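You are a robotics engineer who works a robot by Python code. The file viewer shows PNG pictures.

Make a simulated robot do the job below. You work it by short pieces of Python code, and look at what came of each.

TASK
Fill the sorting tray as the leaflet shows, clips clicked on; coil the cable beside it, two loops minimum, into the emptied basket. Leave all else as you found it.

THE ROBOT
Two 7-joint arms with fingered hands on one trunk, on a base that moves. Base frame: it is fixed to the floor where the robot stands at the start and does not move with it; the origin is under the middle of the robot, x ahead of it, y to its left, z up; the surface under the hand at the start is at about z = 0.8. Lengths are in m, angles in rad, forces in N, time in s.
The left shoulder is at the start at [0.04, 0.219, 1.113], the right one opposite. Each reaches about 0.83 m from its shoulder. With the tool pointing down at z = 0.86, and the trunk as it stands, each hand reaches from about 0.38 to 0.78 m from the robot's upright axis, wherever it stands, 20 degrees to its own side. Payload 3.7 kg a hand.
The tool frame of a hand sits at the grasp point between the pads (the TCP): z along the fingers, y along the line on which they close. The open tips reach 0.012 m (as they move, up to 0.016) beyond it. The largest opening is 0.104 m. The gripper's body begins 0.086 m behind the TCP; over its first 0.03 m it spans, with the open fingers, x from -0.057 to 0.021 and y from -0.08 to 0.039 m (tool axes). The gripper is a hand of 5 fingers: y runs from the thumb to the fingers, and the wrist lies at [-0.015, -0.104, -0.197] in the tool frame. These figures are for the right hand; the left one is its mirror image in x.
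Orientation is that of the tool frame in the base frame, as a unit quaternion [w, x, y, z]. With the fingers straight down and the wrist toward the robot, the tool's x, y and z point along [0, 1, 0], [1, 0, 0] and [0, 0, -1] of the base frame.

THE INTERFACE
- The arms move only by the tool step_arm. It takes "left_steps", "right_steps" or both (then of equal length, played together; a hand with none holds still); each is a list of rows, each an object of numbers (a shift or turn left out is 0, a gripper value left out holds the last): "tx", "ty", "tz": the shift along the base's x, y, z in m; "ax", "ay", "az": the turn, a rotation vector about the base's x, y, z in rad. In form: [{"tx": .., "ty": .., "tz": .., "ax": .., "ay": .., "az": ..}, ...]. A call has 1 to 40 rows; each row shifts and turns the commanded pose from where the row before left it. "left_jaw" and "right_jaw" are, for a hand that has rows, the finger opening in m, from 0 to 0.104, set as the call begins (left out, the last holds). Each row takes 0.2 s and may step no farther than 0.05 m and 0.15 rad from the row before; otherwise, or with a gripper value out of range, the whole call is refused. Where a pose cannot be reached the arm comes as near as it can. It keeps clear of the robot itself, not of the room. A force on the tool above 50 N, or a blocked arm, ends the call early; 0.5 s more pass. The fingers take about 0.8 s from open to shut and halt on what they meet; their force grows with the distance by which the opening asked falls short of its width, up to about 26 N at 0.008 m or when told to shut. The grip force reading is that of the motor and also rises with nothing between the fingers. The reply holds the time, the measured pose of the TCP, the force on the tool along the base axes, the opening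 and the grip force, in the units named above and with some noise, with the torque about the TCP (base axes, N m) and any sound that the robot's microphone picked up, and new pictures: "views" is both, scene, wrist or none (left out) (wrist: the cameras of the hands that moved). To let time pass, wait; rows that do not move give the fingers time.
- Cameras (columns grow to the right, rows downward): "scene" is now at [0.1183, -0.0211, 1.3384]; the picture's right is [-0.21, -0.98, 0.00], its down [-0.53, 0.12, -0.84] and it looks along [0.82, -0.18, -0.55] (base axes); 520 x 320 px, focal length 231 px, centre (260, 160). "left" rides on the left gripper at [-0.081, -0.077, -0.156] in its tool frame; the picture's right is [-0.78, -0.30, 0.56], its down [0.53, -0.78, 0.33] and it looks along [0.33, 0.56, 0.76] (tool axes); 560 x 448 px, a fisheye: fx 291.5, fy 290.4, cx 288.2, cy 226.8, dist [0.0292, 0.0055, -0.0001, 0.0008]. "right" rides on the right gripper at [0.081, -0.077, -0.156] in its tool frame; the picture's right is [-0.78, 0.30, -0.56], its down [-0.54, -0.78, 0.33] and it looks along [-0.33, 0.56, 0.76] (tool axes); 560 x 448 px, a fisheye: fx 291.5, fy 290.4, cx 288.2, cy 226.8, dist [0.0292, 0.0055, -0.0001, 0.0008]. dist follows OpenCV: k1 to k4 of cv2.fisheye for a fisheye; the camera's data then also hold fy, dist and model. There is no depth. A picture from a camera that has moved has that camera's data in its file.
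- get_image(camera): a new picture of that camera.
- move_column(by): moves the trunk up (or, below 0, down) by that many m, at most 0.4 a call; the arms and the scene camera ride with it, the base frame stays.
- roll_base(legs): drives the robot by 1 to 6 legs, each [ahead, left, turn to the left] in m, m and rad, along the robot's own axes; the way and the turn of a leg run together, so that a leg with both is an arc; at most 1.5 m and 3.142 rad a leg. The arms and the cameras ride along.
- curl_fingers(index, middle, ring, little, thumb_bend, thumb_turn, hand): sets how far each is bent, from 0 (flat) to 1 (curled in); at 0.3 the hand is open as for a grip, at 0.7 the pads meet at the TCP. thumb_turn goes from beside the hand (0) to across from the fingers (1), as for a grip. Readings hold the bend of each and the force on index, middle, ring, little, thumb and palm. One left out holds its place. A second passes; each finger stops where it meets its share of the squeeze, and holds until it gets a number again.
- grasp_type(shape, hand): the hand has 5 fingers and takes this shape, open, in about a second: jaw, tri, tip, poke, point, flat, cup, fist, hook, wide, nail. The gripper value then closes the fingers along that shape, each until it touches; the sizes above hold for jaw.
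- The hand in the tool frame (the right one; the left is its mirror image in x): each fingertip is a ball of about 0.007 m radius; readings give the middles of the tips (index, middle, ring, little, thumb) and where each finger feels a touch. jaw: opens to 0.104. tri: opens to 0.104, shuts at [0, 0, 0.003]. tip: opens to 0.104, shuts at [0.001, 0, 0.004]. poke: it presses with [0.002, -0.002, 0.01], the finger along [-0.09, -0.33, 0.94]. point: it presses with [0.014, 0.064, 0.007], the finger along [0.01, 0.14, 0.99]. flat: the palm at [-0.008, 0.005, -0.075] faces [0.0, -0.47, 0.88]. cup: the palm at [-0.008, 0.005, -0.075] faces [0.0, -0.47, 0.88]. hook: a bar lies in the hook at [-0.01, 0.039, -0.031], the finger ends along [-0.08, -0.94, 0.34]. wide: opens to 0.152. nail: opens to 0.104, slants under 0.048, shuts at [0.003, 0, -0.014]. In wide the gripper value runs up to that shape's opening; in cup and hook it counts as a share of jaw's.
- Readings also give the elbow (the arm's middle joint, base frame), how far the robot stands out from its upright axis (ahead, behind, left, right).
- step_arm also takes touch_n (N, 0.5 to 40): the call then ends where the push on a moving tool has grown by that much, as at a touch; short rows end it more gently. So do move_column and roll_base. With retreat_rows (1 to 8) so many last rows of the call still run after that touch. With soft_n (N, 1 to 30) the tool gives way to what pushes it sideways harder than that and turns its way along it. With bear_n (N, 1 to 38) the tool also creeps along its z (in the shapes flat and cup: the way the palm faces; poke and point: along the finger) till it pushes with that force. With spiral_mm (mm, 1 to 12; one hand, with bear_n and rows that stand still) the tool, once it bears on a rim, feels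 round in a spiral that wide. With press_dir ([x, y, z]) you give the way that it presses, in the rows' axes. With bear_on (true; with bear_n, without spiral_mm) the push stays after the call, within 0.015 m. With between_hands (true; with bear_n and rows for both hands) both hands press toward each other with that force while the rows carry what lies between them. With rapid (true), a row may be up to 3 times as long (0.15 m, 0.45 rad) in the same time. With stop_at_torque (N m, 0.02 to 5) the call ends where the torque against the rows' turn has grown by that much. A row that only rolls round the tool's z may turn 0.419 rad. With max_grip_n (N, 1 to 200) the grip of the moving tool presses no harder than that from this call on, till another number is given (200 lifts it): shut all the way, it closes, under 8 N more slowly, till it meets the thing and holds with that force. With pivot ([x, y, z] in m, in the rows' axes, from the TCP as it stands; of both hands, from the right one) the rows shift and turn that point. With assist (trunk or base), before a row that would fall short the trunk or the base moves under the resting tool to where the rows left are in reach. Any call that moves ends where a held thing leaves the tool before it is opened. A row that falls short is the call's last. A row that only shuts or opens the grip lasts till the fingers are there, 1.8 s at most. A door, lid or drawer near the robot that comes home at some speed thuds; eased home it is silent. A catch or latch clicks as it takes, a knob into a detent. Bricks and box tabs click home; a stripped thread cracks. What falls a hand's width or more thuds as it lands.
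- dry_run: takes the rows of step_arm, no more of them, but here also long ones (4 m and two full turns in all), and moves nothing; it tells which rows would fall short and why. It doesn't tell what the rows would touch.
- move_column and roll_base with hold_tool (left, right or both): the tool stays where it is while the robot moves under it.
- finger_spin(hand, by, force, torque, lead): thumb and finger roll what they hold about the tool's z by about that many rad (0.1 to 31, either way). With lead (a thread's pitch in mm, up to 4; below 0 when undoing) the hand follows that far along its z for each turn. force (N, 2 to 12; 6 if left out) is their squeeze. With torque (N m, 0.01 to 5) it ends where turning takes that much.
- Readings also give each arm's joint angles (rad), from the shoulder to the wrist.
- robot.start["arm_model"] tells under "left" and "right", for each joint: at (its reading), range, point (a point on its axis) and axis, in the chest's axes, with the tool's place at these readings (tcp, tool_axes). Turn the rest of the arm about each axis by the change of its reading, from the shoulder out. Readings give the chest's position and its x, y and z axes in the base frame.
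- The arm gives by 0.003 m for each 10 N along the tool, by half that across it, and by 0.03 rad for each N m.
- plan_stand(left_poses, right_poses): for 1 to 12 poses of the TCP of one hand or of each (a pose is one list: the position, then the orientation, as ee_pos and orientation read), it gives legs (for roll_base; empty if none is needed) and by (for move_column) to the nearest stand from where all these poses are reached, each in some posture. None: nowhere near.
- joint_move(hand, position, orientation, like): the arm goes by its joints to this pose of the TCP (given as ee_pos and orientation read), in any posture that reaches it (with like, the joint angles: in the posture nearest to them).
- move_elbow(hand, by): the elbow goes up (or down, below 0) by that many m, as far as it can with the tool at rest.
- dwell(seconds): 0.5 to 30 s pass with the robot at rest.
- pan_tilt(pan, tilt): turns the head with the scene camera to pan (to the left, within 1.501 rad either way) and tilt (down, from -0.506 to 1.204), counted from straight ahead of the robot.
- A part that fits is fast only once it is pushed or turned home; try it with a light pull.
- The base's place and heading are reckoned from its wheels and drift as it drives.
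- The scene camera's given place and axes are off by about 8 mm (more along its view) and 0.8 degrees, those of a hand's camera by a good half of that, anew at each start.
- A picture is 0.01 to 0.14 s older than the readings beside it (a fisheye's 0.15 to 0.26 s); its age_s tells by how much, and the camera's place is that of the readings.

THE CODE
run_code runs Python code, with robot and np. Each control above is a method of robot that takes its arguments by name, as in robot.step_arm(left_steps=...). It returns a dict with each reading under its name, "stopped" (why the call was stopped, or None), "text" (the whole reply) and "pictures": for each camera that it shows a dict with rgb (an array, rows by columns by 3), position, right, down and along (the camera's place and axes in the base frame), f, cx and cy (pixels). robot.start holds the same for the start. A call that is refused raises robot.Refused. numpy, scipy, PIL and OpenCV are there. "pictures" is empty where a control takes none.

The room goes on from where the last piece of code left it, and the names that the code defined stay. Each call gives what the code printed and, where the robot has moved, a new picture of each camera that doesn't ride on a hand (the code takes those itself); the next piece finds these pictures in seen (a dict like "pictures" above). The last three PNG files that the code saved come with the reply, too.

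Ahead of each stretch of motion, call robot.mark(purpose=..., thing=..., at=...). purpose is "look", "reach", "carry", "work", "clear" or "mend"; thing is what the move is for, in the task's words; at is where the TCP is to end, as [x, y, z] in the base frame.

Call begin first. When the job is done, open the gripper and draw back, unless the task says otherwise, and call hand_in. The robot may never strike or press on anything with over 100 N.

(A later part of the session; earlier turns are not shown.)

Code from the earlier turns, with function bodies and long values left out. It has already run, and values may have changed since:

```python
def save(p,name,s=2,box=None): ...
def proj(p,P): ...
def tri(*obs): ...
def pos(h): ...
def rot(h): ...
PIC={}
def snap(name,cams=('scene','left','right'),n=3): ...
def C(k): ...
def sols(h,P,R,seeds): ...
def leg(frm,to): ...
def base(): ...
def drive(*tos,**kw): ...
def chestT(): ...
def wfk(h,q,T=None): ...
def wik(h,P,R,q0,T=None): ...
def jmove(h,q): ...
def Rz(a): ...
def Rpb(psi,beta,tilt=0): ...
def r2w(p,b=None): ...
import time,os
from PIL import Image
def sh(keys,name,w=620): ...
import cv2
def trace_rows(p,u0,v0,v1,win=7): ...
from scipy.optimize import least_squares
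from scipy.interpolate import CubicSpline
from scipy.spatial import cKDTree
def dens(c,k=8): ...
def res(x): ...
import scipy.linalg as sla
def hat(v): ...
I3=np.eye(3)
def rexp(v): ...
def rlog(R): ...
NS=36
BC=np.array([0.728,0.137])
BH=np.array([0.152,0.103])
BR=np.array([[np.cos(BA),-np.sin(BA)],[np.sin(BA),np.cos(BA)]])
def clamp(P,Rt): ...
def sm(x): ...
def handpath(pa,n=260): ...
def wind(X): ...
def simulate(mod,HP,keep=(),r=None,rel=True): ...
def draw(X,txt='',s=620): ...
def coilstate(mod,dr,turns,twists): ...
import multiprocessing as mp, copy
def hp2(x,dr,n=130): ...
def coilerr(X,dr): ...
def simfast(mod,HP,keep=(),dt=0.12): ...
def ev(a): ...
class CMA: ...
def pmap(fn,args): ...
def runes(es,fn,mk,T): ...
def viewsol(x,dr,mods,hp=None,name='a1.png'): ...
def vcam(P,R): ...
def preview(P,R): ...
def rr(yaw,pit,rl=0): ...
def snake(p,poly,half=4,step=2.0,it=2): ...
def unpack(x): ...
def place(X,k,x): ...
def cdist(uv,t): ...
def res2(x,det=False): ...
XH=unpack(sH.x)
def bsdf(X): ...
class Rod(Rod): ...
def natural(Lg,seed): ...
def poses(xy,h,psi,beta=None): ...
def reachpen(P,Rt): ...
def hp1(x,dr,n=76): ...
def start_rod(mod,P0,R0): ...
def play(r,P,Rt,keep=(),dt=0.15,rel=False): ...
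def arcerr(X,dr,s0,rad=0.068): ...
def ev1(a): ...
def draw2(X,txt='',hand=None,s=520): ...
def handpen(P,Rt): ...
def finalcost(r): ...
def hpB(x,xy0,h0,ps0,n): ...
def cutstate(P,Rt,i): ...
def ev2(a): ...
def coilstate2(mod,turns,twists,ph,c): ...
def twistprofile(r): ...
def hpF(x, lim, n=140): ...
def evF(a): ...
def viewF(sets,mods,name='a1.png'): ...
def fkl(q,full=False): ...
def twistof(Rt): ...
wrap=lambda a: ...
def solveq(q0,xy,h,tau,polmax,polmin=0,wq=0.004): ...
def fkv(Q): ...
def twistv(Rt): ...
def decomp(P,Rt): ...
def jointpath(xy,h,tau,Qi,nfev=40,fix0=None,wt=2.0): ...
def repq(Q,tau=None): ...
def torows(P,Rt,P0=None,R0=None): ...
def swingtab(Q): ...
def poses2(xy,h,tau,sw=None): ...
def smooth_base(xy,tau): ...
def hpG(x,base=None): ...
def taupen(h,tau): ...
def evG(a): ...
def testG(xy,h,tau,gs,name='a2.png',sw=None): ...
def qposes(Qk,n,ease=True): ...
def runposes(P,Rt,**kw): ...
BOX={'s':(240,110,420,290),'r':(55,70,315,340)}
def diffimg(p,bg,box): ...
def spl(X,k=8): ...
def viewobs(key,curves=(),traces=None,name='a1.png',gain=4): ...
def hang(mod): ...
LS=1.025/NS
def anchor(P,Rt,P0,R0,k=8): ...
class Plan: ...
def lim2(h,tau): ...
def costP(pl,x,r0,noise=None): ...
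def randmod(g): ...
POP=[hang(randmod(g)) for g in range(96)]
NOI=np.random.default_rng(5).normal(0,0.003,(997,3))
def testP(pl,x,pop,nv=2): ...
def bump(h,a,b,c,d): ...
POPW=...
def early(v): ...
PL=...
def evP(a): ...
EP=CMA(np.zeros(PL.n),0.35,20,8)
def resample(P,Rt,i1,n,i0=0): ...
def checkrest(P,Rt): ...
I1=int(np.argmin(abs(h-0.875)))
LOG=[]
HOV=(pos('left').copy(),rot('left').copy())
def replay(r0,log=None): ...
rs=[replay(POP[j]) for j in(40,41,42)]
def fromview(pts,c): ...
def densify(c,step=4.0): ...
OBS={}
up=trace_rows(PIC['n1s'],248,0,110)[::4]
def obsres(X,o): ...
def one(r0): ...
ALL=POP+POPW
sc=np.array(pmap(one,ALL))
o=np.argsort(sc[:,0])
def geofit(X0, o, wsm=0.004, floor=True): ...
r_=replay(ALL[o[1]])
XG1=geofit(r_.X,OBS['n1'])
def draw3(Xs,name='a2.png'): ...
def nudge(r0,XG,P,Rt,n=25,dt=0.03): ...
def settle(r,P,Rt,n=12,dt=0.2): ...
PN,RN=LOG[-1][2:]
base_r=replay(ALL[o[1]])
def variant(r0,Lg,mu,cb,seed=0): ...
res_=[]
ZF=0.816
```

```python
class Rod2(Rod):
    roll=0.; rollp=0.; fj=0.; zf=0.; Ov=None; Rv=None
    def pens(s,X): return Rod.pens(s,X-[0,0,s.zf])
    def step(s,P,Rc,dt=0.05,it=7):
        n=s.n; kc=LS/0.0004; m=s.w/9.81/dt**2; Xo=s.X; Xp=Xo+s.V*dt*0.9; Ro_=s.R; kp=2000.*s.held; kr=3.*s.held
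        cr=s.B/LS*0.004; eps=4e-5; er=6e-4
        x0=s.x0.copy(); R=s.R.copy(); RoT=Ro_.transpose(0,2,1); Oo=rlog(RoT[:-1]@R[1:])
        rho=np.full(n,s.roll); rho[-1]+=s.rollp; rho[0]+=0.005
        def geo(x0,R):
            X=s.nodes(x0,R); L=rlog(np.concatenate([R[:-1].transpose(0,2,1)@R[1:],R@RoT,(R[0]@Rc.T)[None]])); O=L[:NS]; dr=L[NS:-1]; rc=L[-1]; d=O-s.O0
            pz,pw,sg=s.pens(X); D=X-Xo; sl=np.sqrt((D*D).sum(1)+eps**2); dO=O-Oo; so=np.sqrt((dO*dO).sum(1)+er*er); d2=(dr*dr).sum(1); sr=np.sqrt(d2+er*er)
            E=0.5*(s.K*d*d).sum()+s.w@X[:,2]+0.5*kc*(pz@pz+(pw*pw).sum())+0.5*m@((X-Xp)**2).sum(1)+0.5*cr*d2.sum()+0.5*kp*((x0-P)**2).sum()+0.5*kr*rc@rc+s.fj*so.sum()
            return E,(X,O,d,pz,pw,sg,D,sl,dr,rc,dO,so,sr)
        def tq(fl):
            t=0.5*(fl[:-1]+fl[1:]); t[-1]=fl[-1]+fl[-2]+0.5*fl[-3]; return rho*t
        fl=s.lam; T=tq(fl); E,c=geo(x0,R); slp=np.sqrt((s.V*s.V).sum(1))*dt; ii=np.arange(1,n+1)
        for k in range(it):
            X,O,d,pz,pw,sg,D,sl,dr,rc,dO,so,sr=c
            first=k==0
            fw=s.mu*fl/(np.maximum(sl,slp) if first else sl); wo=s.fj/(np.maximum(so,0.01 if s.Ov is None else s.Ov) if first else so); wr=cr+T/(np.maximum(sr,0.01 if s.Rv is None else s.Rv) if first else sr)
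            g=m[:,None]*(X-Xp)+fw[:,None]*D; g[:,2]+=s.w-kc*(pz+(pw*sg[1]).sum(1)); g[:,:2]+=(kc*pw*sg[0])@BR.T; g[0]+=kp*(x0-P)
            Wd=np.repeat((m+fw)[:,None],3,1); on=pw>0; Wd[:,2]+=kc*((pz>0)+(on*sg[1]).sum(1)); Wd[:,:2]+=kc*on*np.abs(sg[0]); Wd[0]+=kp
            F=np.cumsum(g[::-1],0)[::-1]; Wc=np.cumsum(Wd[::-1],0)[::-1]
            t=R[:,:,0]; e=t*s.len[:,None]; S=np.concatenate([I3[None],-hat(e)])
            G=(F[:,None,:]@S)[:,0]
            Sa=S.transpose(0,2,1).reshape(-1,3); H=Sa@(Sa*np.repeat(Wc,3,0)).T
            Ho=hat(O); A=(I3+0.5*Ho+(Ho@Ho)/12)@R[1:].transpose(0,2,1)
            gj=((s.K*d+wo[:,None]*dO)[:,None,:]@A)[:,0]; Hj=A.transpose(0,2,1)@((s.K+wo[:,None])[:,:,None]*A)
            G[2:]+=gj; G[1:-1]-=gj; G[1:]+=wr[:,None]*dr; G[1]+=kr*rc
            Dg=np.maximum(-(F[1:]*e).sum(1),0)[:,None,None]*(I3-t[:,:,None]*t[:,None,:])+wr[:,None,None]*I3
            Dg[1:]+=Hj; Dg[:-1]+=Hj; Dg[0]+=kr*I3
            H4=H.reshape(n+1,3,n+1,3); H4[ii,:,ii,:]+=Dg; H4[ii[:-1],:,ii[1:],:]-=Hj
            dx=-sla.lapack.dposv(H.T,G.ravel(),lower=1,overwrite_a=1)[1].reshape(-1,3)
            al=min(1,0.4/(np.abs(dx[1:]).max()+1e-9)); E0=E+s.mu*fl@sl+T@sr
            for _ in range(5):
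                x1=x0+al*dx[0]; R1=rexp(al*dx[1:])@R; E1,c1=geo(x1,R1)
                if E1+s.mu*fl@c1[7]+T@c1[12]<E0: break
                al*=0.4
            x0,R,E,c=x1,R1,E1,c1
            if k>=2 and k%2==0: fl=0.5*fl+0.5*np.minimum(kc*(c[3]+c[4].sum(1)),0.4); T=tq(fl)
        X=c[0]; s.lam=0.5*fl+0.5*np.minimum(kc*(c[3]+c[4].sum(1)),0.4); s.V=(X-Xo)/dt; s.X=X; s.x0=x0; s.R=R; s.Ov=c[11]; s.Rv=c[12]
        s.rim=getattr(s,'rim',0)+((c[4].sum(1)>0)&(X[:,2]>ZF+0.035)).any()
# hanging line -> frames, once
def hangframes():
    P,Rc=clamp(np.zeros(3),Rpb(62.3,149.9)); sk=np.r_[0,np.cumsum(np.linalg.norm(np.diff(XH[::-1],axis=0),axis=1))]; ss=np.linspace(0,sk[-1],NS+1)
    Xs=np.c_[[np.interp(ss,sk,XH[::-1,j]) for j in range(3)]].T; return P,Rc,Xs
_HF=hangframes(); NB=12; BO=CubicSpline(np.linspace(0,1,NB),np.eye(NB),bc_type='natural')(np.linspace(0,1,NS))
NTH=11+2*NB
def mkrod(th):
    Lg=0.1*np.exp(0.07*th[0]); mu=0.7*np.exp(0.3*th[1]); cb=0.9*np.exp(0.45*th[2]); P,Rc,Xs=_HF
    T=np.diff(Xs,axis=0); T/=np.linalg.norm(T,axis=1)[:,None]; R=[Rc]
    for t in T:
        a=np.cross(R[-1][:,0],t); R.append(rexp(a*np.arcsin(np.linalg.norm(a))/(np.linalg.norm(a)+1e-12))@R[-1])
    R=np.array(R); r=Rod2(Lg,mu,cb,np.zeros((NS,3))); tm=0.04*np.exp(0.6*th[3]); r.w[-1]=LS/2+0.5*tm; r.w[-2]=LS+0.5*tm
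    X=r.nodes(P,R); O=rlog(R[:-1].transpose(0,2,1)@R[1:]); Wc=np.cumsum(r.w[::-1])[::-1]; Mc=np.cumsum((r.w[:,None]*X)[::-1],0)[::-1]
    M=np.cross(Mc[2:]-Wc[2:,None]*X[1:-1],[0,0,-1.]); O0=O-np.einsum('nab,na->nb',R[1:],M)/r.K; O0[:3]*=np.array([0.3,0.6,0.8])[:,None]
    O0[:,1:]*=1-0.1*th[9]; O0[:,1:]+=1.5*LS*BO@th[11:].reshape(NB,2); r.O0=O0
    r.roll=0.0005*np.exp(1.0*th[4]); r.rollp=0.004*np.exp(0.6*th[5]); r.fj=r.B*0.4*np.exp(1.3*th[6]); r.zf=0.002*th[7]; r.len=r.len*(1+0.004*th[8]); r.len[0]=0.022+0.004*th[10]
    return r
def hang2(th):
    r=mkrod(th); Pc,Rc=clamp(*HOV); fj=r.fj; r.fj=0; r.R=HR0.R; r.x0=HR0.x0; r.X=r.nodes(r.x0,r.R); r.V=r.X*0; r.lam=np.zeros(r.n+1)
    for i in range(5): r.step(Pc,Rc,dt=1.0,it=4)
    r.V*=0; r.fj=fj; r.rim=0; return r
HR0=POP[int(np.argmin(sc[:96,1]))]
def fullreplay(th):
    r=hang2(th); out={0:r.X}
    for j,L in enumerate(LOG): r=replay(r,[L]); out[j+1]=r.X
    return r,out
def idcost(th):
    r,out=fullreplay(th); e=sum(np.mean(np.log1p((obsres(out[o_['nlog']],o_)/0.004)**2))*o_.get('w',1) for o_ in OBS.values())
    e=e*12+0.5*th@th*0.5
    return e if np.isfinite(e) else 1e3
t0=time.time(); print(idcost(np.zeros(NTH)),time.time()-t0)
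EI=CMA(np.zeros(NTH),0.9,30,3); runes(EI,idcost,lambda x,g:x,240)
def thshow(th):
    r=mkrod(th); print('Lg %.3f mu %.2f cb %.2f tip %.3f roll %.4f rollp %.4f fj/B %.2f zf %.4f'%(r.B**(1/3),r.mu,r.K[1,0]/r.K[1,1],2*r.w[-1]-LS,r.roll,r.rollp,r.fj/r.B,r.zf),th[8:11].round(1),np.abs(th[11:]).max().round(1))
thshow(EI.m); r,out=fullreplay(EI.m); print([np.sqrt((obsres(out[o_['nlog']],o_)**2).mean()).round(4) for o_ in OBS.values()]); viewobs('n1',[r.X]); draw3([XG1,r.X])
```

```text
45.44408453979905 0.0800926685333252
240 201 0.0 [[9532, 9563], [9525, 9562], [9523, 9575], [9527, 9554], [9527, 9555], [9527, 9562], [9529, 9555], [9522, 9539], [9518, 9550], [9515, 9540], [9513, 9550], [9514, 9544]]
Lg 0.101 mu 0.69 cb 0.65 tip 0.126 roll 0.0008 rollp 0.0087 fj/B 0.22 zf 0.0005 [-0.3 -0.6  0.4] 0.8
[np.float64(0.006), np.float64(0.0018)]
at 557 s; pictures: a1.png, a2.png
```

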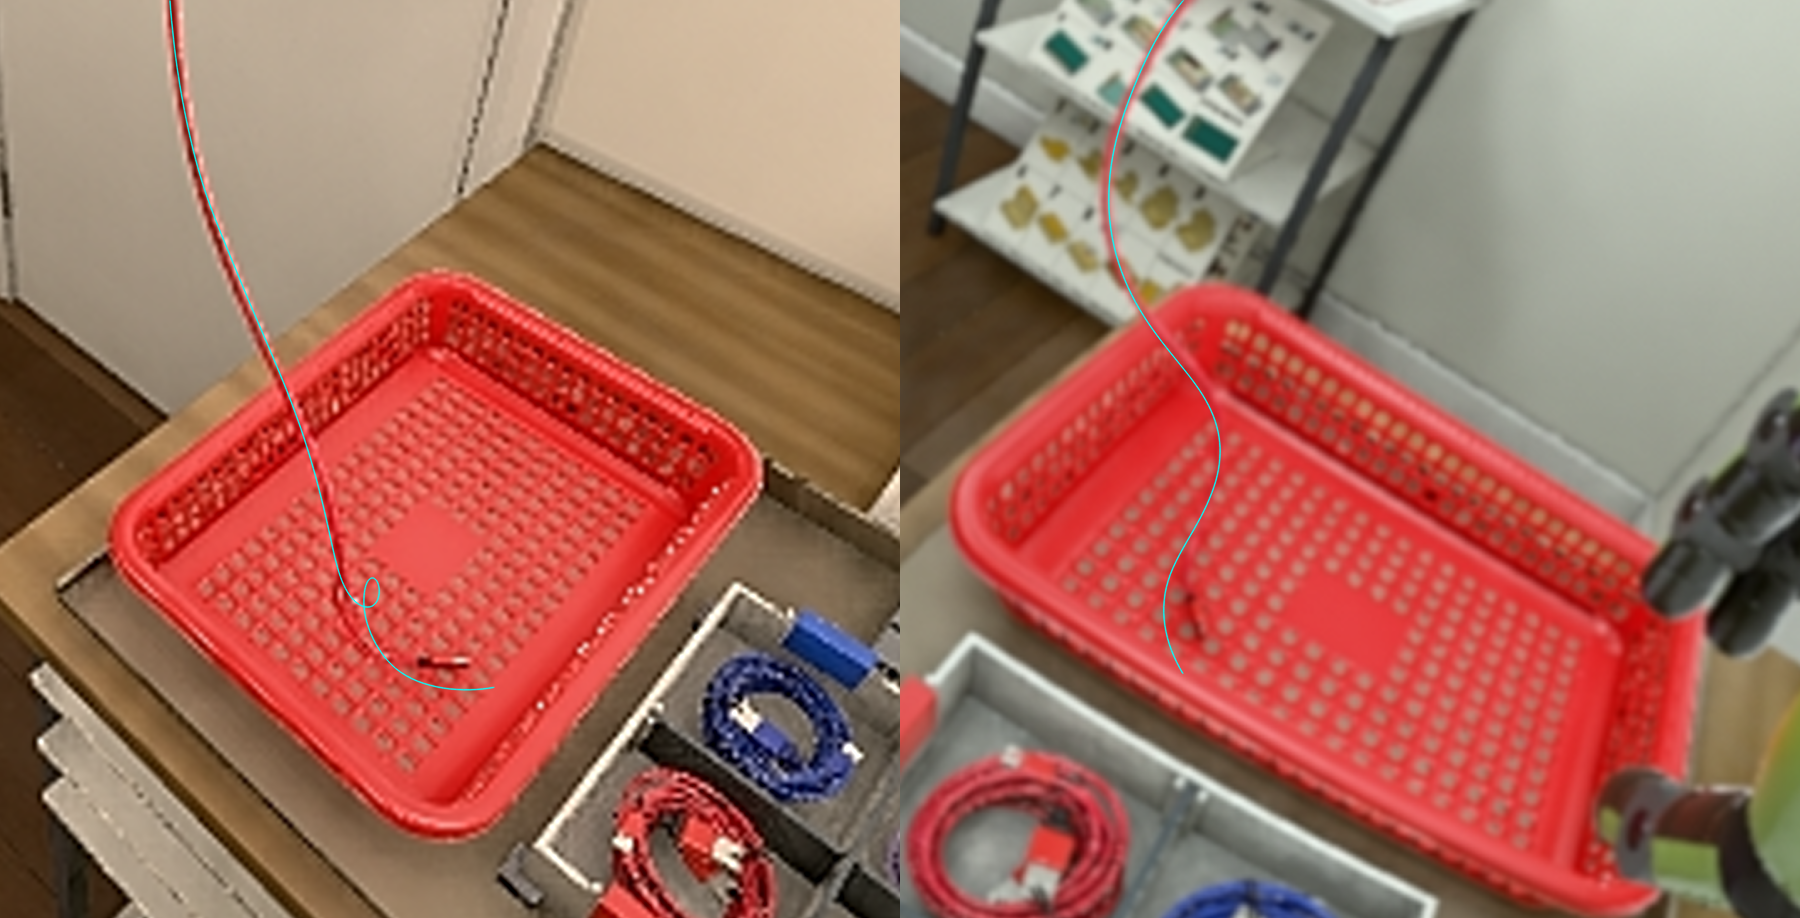

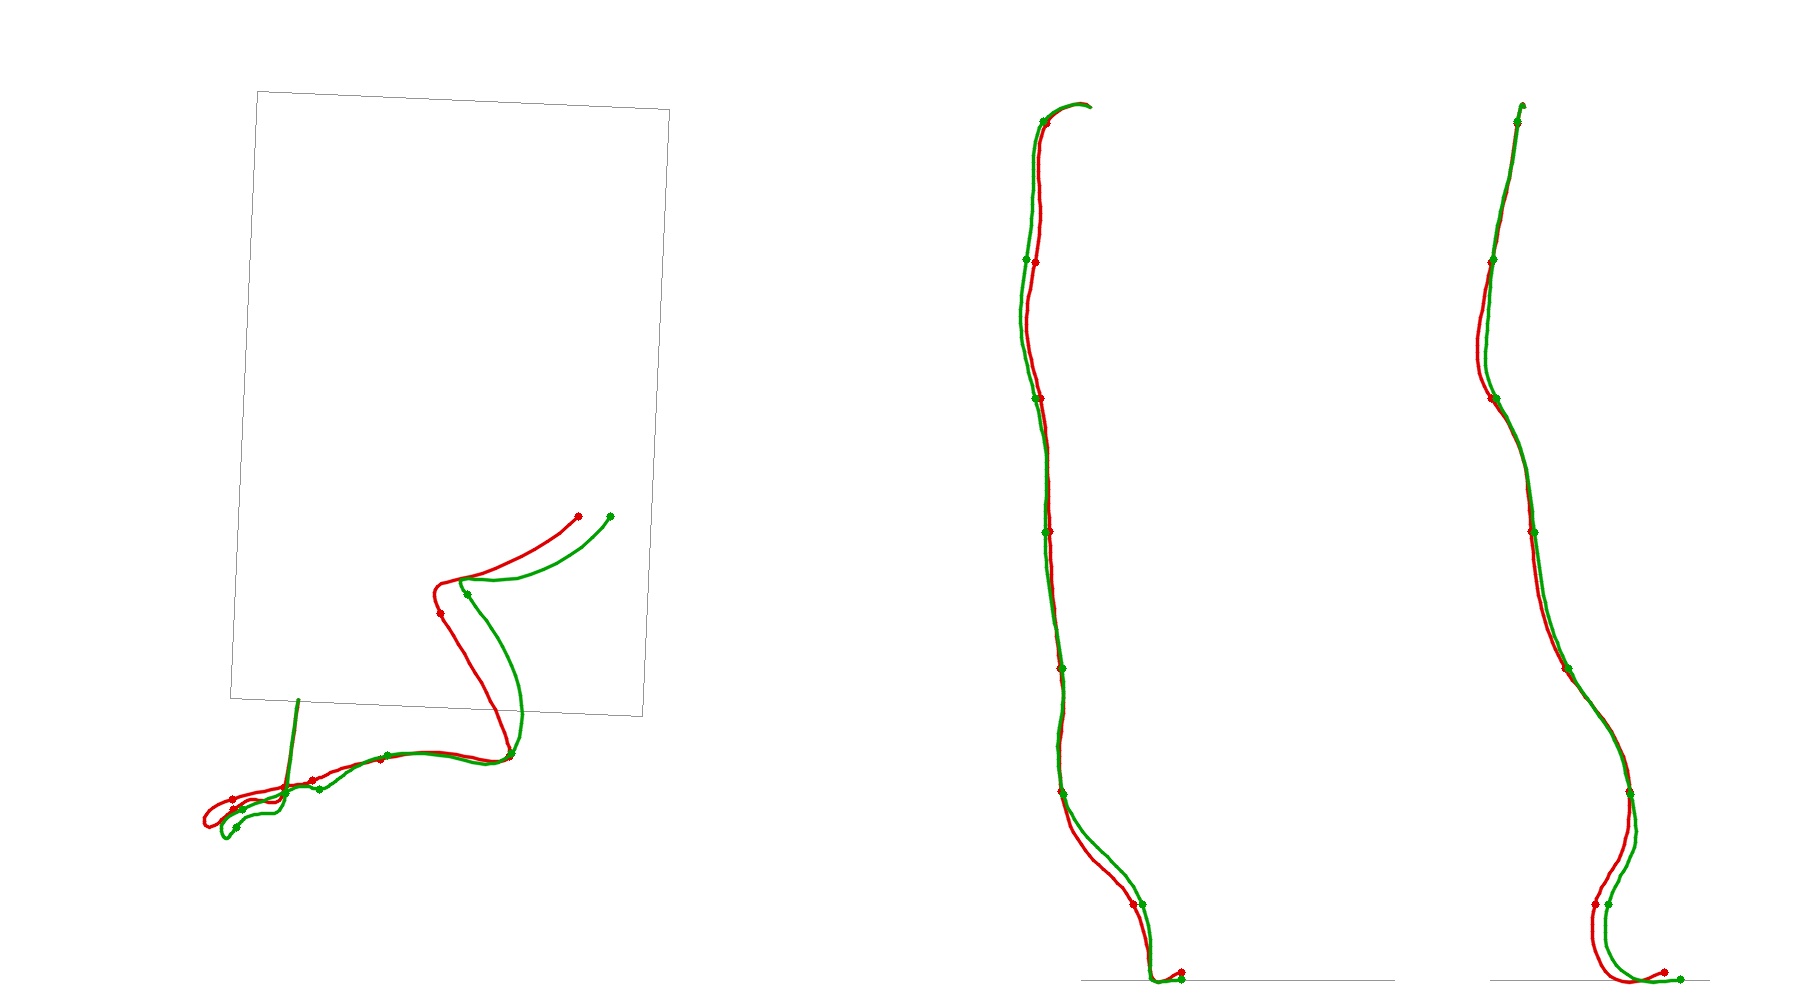

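```python
NTH2=NTH+2
def fullreplay(th):
    r=hang2(th[:NTH]); out={0:r.X}
    for j,L in enumerate(LOG):
        if j==0:
            u=np.arange(len(L[0])); b=sm(u/12)*sm((30-u)/10); L=(L[0]+np.outer(b,np.r_[0.01*th[NTH:NTH+2],0]),)+tuple(L[1:])
        r=replay(r,[L]); out[j+1]=r.X
    return r,out
def idcost(th):
    r,out=fullreplay(th); e=sum(np.mean(np.log1p((obsres(out[o_['nlog']],o_)/0.004)**2))*o_.get('w',1) for o_ in OBS.values())
    e=e*30+0.5*th@th
    return e if np.isfinite(e) else 1e3
x0=np.r_[EI.m,0,1.2]; EI=CMA(x0,0.35,30,4); runes(EI,idcost,lambda x,g:x,100); thshow(EI.m[:NTH]); print(EI.m[NTH:])
def demc(TH,CO,T,seed=0,pc=0.25):
    rg=np.random.default_rng(seed); t0=time.time(); n,d=TH.shape; acc=0; tot=0
    while time.time()-t0<T:
        a=rg.permutation(n); b=rg.permutation(n); mask=rg.random((n,d))<pc*rg.choice([0.3,1,2],(n,1)); g=1.6/np.sqrt(2*np.maximum(mask.sum(1),1))[:,None]*rg.choice([0.3,1],(n,1))
        Pr=TH+mask*(g*(TH[a]-TH[b])+0.06*rg.normal(size=(n,d))); c=np.array(pmap(idcost,list(Pr))); ok=np.log(rg.random(n))<CO-c
        TH[ok]=Pr[ok]; CO[ok]=c[ok]; acc+=ok.sum(); tot+=n
    print('acc',round(acc/tot,2),'gens',tot//n,'cost',np.percentile(CO,[5,50,95]).round(1)); print('mean',TH[:,:11].mean(0).round(1),'sd',TH[:,:11].std(0).round(1),TH[:,11:].std(0).mean().round(2))
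TH=EI.m+0.15*np.random.default_rng(0).normal(size=(48,NTH2)); CO=np.array(pmap(idcost,list(TH))); demc(TH,CO,400)
out=pmap(lambda th:fullreplay(th)[0],list(TH)) if False else [fullreplay(th)[0] for th in TH]
POP=out; print(np.round([np.sqrt((obsres(r.X,OBS['n1'])**2).mean())*1000 for r in POP],1))
viewobs('n1',[r.X for r in POP[:4]]); draw3([XG1]+[r.X for r in POP[:4]])
```

```text
100 84 0.01 [[18940, 19224], [18955, 19185], [18919, 19142], [18943, 19136], [18854, 19034], [18845, 19016], [18890, 19060], [18865, 19060], [18860, 19039], [18818, 19004], [18749, 19043], [18834, 19032]]
Lg 0.103 mu 0.69 cb 0.61 tip 0.143 roll 0.0008 rollp 0.0077 fj/B 0.17 zf -0.0002 [-0.4 -0.6  0.4] 0.9
[0.27568154 1.22512159]
acc 0.34 gens 212 cost [22.7 25.1 30.3]
mean [ 0.4 -0.1 -0.8  2.1  0.5  1.1 -0.7 -0.1 -0.4 -0.7  0.4] sd [0.2 0.6 0.1 0.1 0.5 0.3 0.2 0.5 0.3 0.2 0.3] 0.38
[3.8 4.  2.6 4.1 4.6 4.  4.1 3.  2.9 3.  4.8 2.7 2.9 2.5 4.  3.4 3.6 3.3
 3.6 4.1 3.5 3.3 4.3 3.9 3.9 3.4 2.9 4.8 3.4 2.8 5.2 3.4 4.3 3.7 2.9 4.2
 3.3 4.  3.6 3.4 3.7 3.3 2.9 3.1 4.3 4.  3.8 4. ]
at 557 s; pictures: a1.png, a2.png
```

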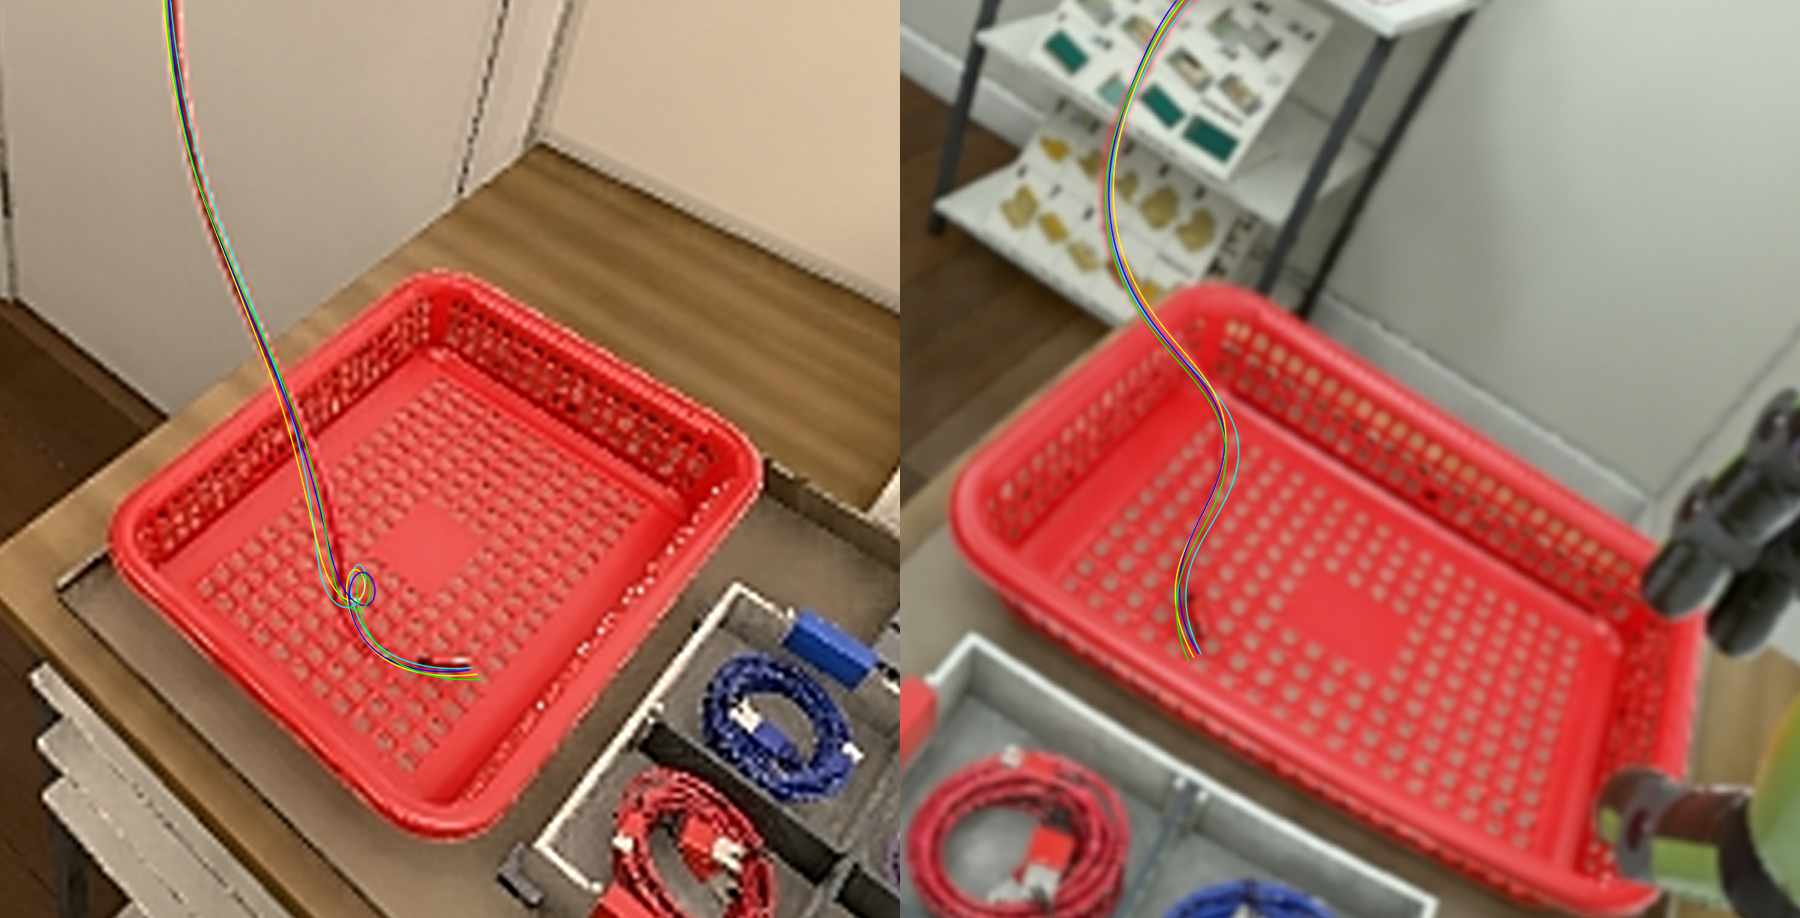

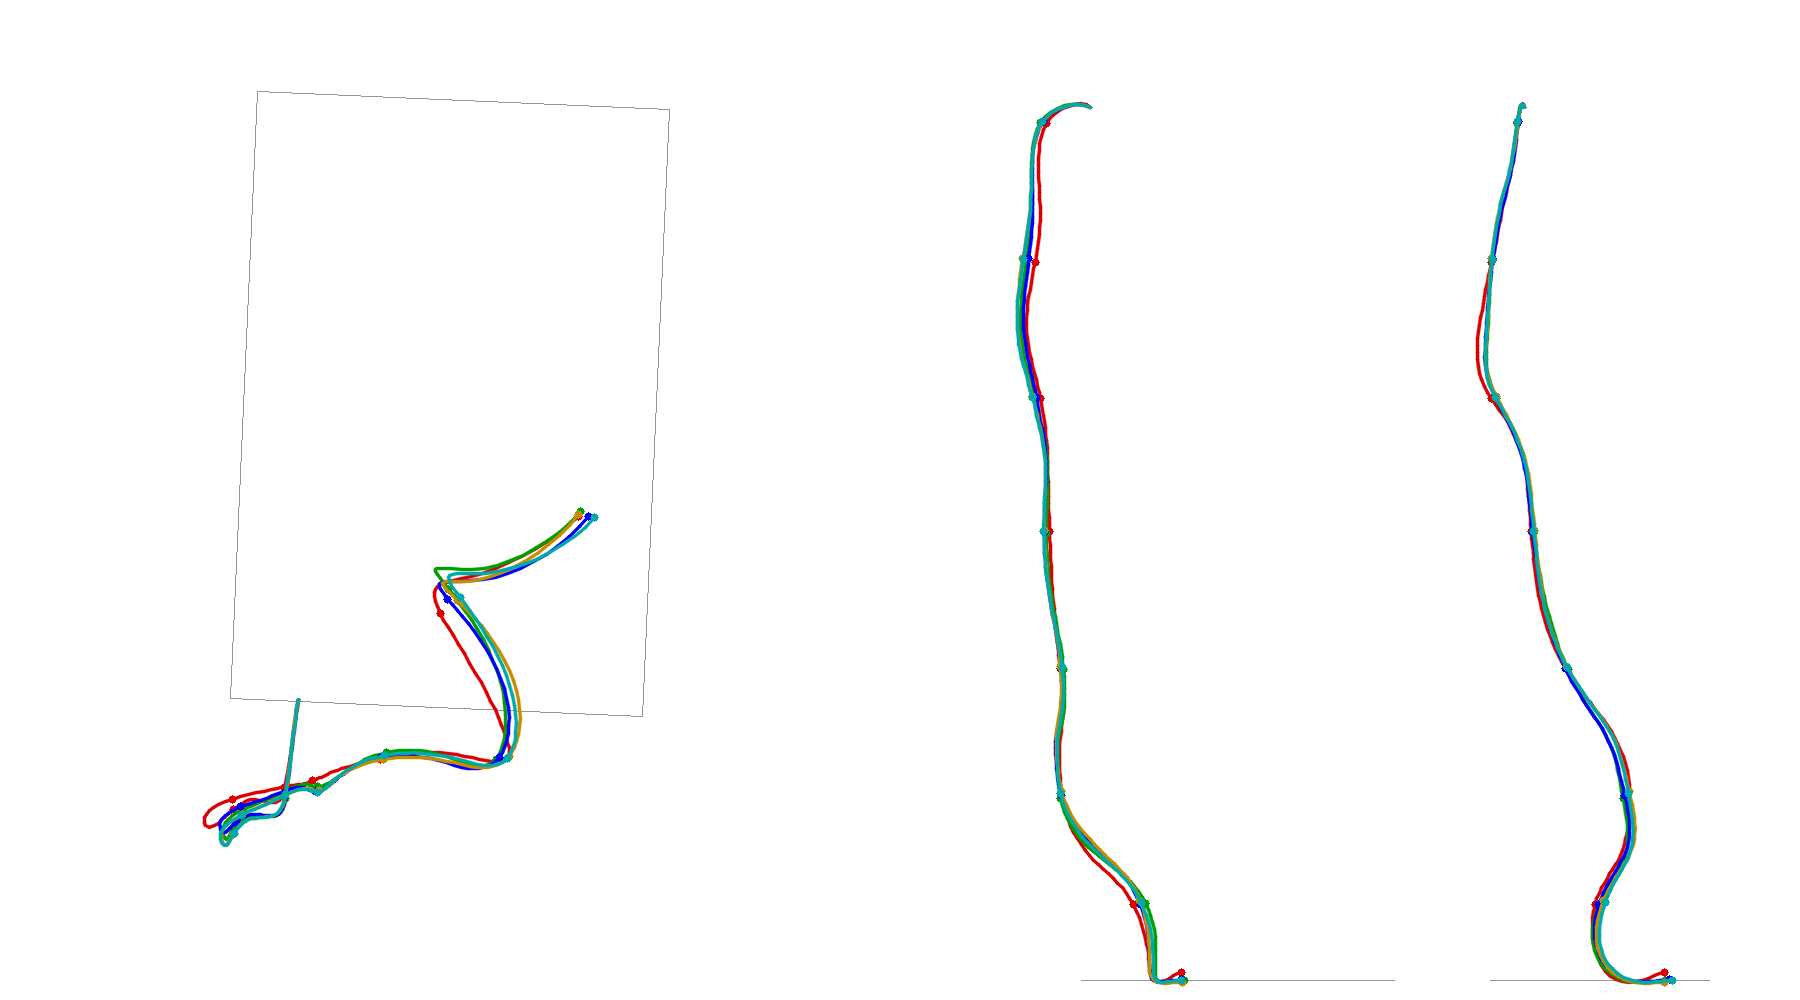

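```python
def prep(POP,seed=0,widen=True):
    rg=np.random.default_rng(seed); out=[]
    for r0 in POP:
        r=copy.copy(r0); r.w=r.w.copy(); r.w[0]=0.15; r.w[1]=0.09
        if widen: r.mu=float(np.clip(r.mu*np.exp(0.2*rg.normal()),0.45,1.05)); r.K=r.K*[np.exp(0.15*rg.normal()+0.08),1,1]
        out.append(r)
    return out
PP=prep(POP)
class Plan2(Plan):
    def __init__(s,xy,h,tau,nk,np_,nh=0):
        Plan.__init__(s,xy,h,tau,nk,np_); s.nh=nh; u=np.linspace(0,1,len(h)); s.Bh=s.Bx[:,:nh]; s.n+=nh
    def arr(s,x):
        a=2*s.nk; return s.xy+0.02*s.Bx@x[:a].reshape(-1,2),np.maximum(s.h+0.012*s.Bh@x[a+s.np:],0.012),s.tau+18*s.Bt@x[a:a+s.np]
xyo,ho,to=PL.arr(EP.m); xyn,hn,tn,_=decomp(pos('left')[None],rot('left')[None]); print(xyn,hn,tn,xyo[I1],to[I1])
def mkplan(dx,dy,dh):
    k=12; u=sm(np.arange(k)/k); d=np.array([dx,dy]); rest=np.arange(len(ho)-I1); w=1-sm(rest/22)
    return Plan2(np.vstack([xyo[I1]+np.outer(u,d),xyo[I1:]+np.outer(w,d)]),np.r_[ho[I1]+dh*u,ho[I1:]+dh*w],np.r_[np.full(k,to[I1]),to[I1:]],17,9,3)
G_=[(dx,dy,dh) for dx in(0,0.06,0.12,0.18) for dy in(-0.04,0.02,0.08) for dh in(0,0.02)]
def tr(g):
    pl=mkplan(*g); return [int(1000*min(costP(pl,np.zeros(pl.n),PP[j]),0.2)) for j in range(0,48,8)]
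for g,o_ in zip(G_,pmap(tr,G_)): print(g,o_)
```

```text
[[0.52109777 0.22127298]] [0.87307417] [156.41771684] [0.52121991 0.22162168] 156.63309559631898
(0, -0.04, 0) [200, 200, 200, 200, 200, 200]
(0, -0.04, 0.02) [200, 200, 200, 200, 200, 200]
(0, 0.02, 0) [200, 200, 200, 200, 200, 200]
(0, 0.02, 0.02) [200, 200, 200, 50, 200, 200]
(0, 0.08, 0) [200, 200, 200, 46, 200, 200]
(0, 0.08, 0.02) [166, 200, 53, 42, 111, 115]
(0.06, -0.04, 0) [200, 200, 200, 200, 200, 200]
(0.06, -0.04, 0.02) [200, 200, 200, 61, 200, 200]
(0.06, 0.02, 0) [200, 200, 200, 55, 200, 200]
(0.06, 0.02, 0.02) [116, 200, 49, 46, 120, 121]
(0.06, 0.08, 0) [200, 200, 200, 44, 114, 200]
(0.06, 0.08, 0.02) [69, 108, 47, 43, 112, 113]
(0.12, -0.04, 0) [72, 57, 58, 63, 115, 126]
(0.12, -0.04, 0.02) [73, 57, 60, 63, 116, 127]
(0.12, 0.02, 0) [116, 59, 50, 53, 120, 122]
(0.12, 0.02, 0.02) [119, 115, 50, 52, 125, 122]
(0.12, 0.08, 0) [116, 114, 47, 48, 116, 117]
(0.12, 0.08, 0.02) [116, 111, 45, 47, 114, 117]
(0.18, -0.04, 0) [84, 67, 71, 76, 123, 124]
(0.18, -0.04, 0.02) [82, 67, 69, 72, 120, 122]
(0.18, 0.02, 0) [120, 122, 61, 62, 122, 124]
(0.18, 0.02, 0.02) [115, 117, 57, 58, 117, 127]
(0.18, 0.08, 0) [120, 119, 53, 55, 125, 125]
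(0.18, 0.08, 0.02) [117, 112, 47, 51, 118, 119]
at 557 s; pictures: none, as the robot has not moved
```

```python
PL=mkplan(0.12,0.02,0.008)
def evP(a): return np.mean([min(costP(PL,a[0],PP[(g*7)%len(PP)],NOI[g%997]),0.14) for g in a[1]])
EP=CMA(np.zeros(PL.n),0.6,20,9)
runes(EP,evP,lambda x,g:(x,(2*g,2*g+1)),570)
```

```text
574 101 0.24 [[86, 92], [43, 53], [45, 47], [101, 108], [79, 101], [79, 86], [100, 107], [78, 82], [51, 54], [71, 73], [72, 74], [72, 73]]
at 557 s; pictures: none, as the robot has not moved
```

```python
runes(EP,evP,lambda x,g:(x,(3*g,3*g+1,3*g+2)),540)
testP(PL,EP.m,PP)
```

```text
547 166 0.18 [[62, 66], [74, 76], [48, 50], [80, 81], [81, 87], [100, 103], [70, 73], [65, 66], [80, 81], [84, 86], [77, 79], [48, 52]]
[(np.float64(0.87), [0.521, 0.222], 156), (np.float64(0.89), [0.596, 0.225], 148), (np.float64(0.88), [0.637, 0.307], 139), (np.float64(0.79), [0.654, 0.22], 111), (np.float64(0.74), [0.694, 0.07], 84), (np.float64(0.69), [0.628, 0.043], 62), (np.float64(0.64), [0.543, 0.031], 62), (np.float64(0.58), [0.553, 0.047], 64), (np.float64(0.53), [0.643, 0.071], 30), (np.float64(0.48), [0.708, 0.126], -11), (np.float64(0.42), [0.7, 0.152], -30), (np.float64(0.37), [0.74, 0.098], -31), (np.float64(0.31), [0.797, 0.048], -30), (np.float64(0.26), [0.793, 0.049], -76), (np.float64(0.21), [0.697, 0.081], -145), (np.float64(0.15), [0.596, 0.136], -200), (np.float64(0.1), [0.602, 0.184], -223), (np.float64(0.06), [0.67, 0.177], -235), (np.float64(0.04), [0.674, 0.162], -236), (np.float64(0.01), [0.673, 0.16], -238)] hand 0.0
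ok 0.5625 0.5625 [2.26383542 2.05233814]
at 557 s; pictures: a1.png
```

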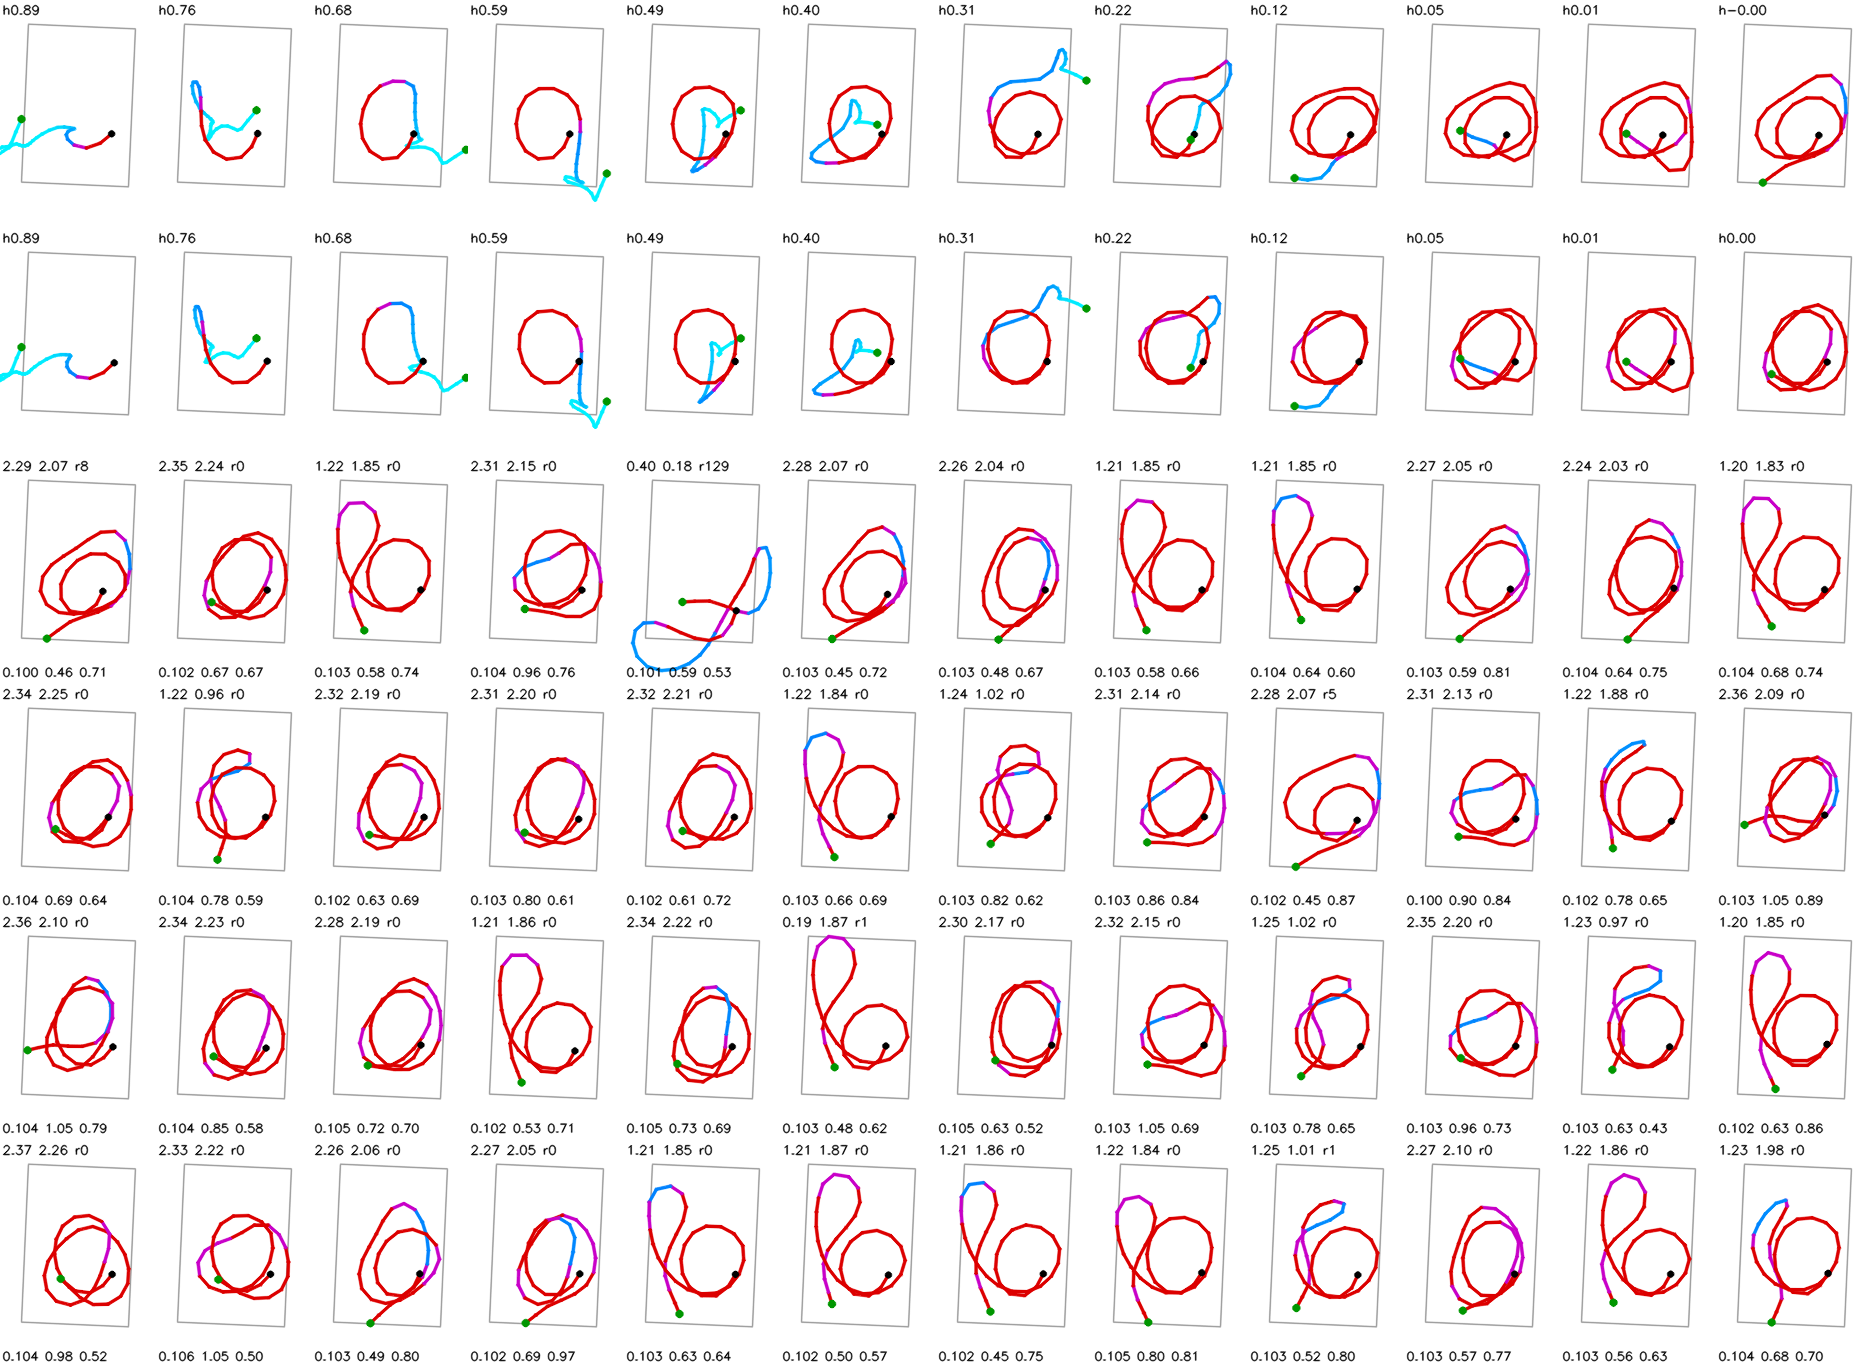

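```python
P,Rt=PL.poses(EP.m); xy,h,tau=PL.arr(EP.m); print(checkrest(P,Rt)); print(np.c_[h,xy,tau][:44:2].round(3).tolist())
I1=int(np.argmin(abs(h-0.80))); PS,RS=resample(P,Rt,I1,30); rows=torows(PS,RS)
t=robot.dry_run(left_steps=rows)['text']; print(I1,t[:80],max(np.linalg.norm([r['tx'],r['ty'],r['tz']]) for r in rows))
if t.startswith('every'):
    robot.mark(purpose='work',thing='cable',at=[float(v) for v in PS[-1]])
    runposes(PS,RS)
```

```text
every row is in reach

[[0.874, 0.521, 0.222, 156.633], [0.877, 0.53, 0.216, 154.155], [0.881, 0.552, 0.215, 151.813], [0.886, 0.581, 0.22, 149.746], [0.89, 0.611, 0.232, 148.089], [0.893, 0.636, 0.251, 146.979], [0.895, 0.647, 0.271, 146.553], [0.878, 0.637, 0.307, 139.177], [0.857, 0.635, 0.319, 131.09], [0.833, 0.639, 0.298, 122.892], [0.807, 0.648, 0.25, 115.102], [0.781, 0.661, 0.188, 107.376], [0.76, 0.674, 0.132, 99.506], [0.746, 0.687, 0.093, 91.618], [0.736, 0.694, 0.07, 84.021], [0.728, 0.69, 0.06, 77.096], [0.72, 0.677, 0.055, 71.095], [0.708, 0.655, 0.049, 66.192], [0.693, 0.628, 0.043, 62.611], [0.676, 0.598, 0.036, 60.634], [0.659, 0.571, 0.032, 60.36], [0.643, 0.55, 0.031, 61.387]]
21 every row is in reach
left fingertips at the last pose, as now bent (base frame) 0.020895740557373414
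stopped None err [-1.5 -1.8  0.3] [-0.1  0.3  0.3] q [2.117, 0.384, -0.998, 1.393, 0.04, -1.883, 0.955] gap 0.01 F [-0.4, -0.2, 0.4] chest [0.194, -0.0848, 1.2314] 563.4
at 564 s; pictures: scene
```

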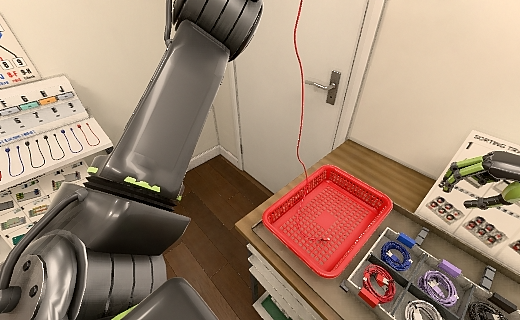

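```python
snap('n2',cams=('scene','right','left'),n=4)
rs=[replay(PP[j],LOG[-1:]) for j in range(4)]
viewobs('n2',[r.X for r in rs]); save(PIC['n2s'],'a3.png',3)
```

```text
at 564 s; pictures: a1.png, a2.png, a3.png
```

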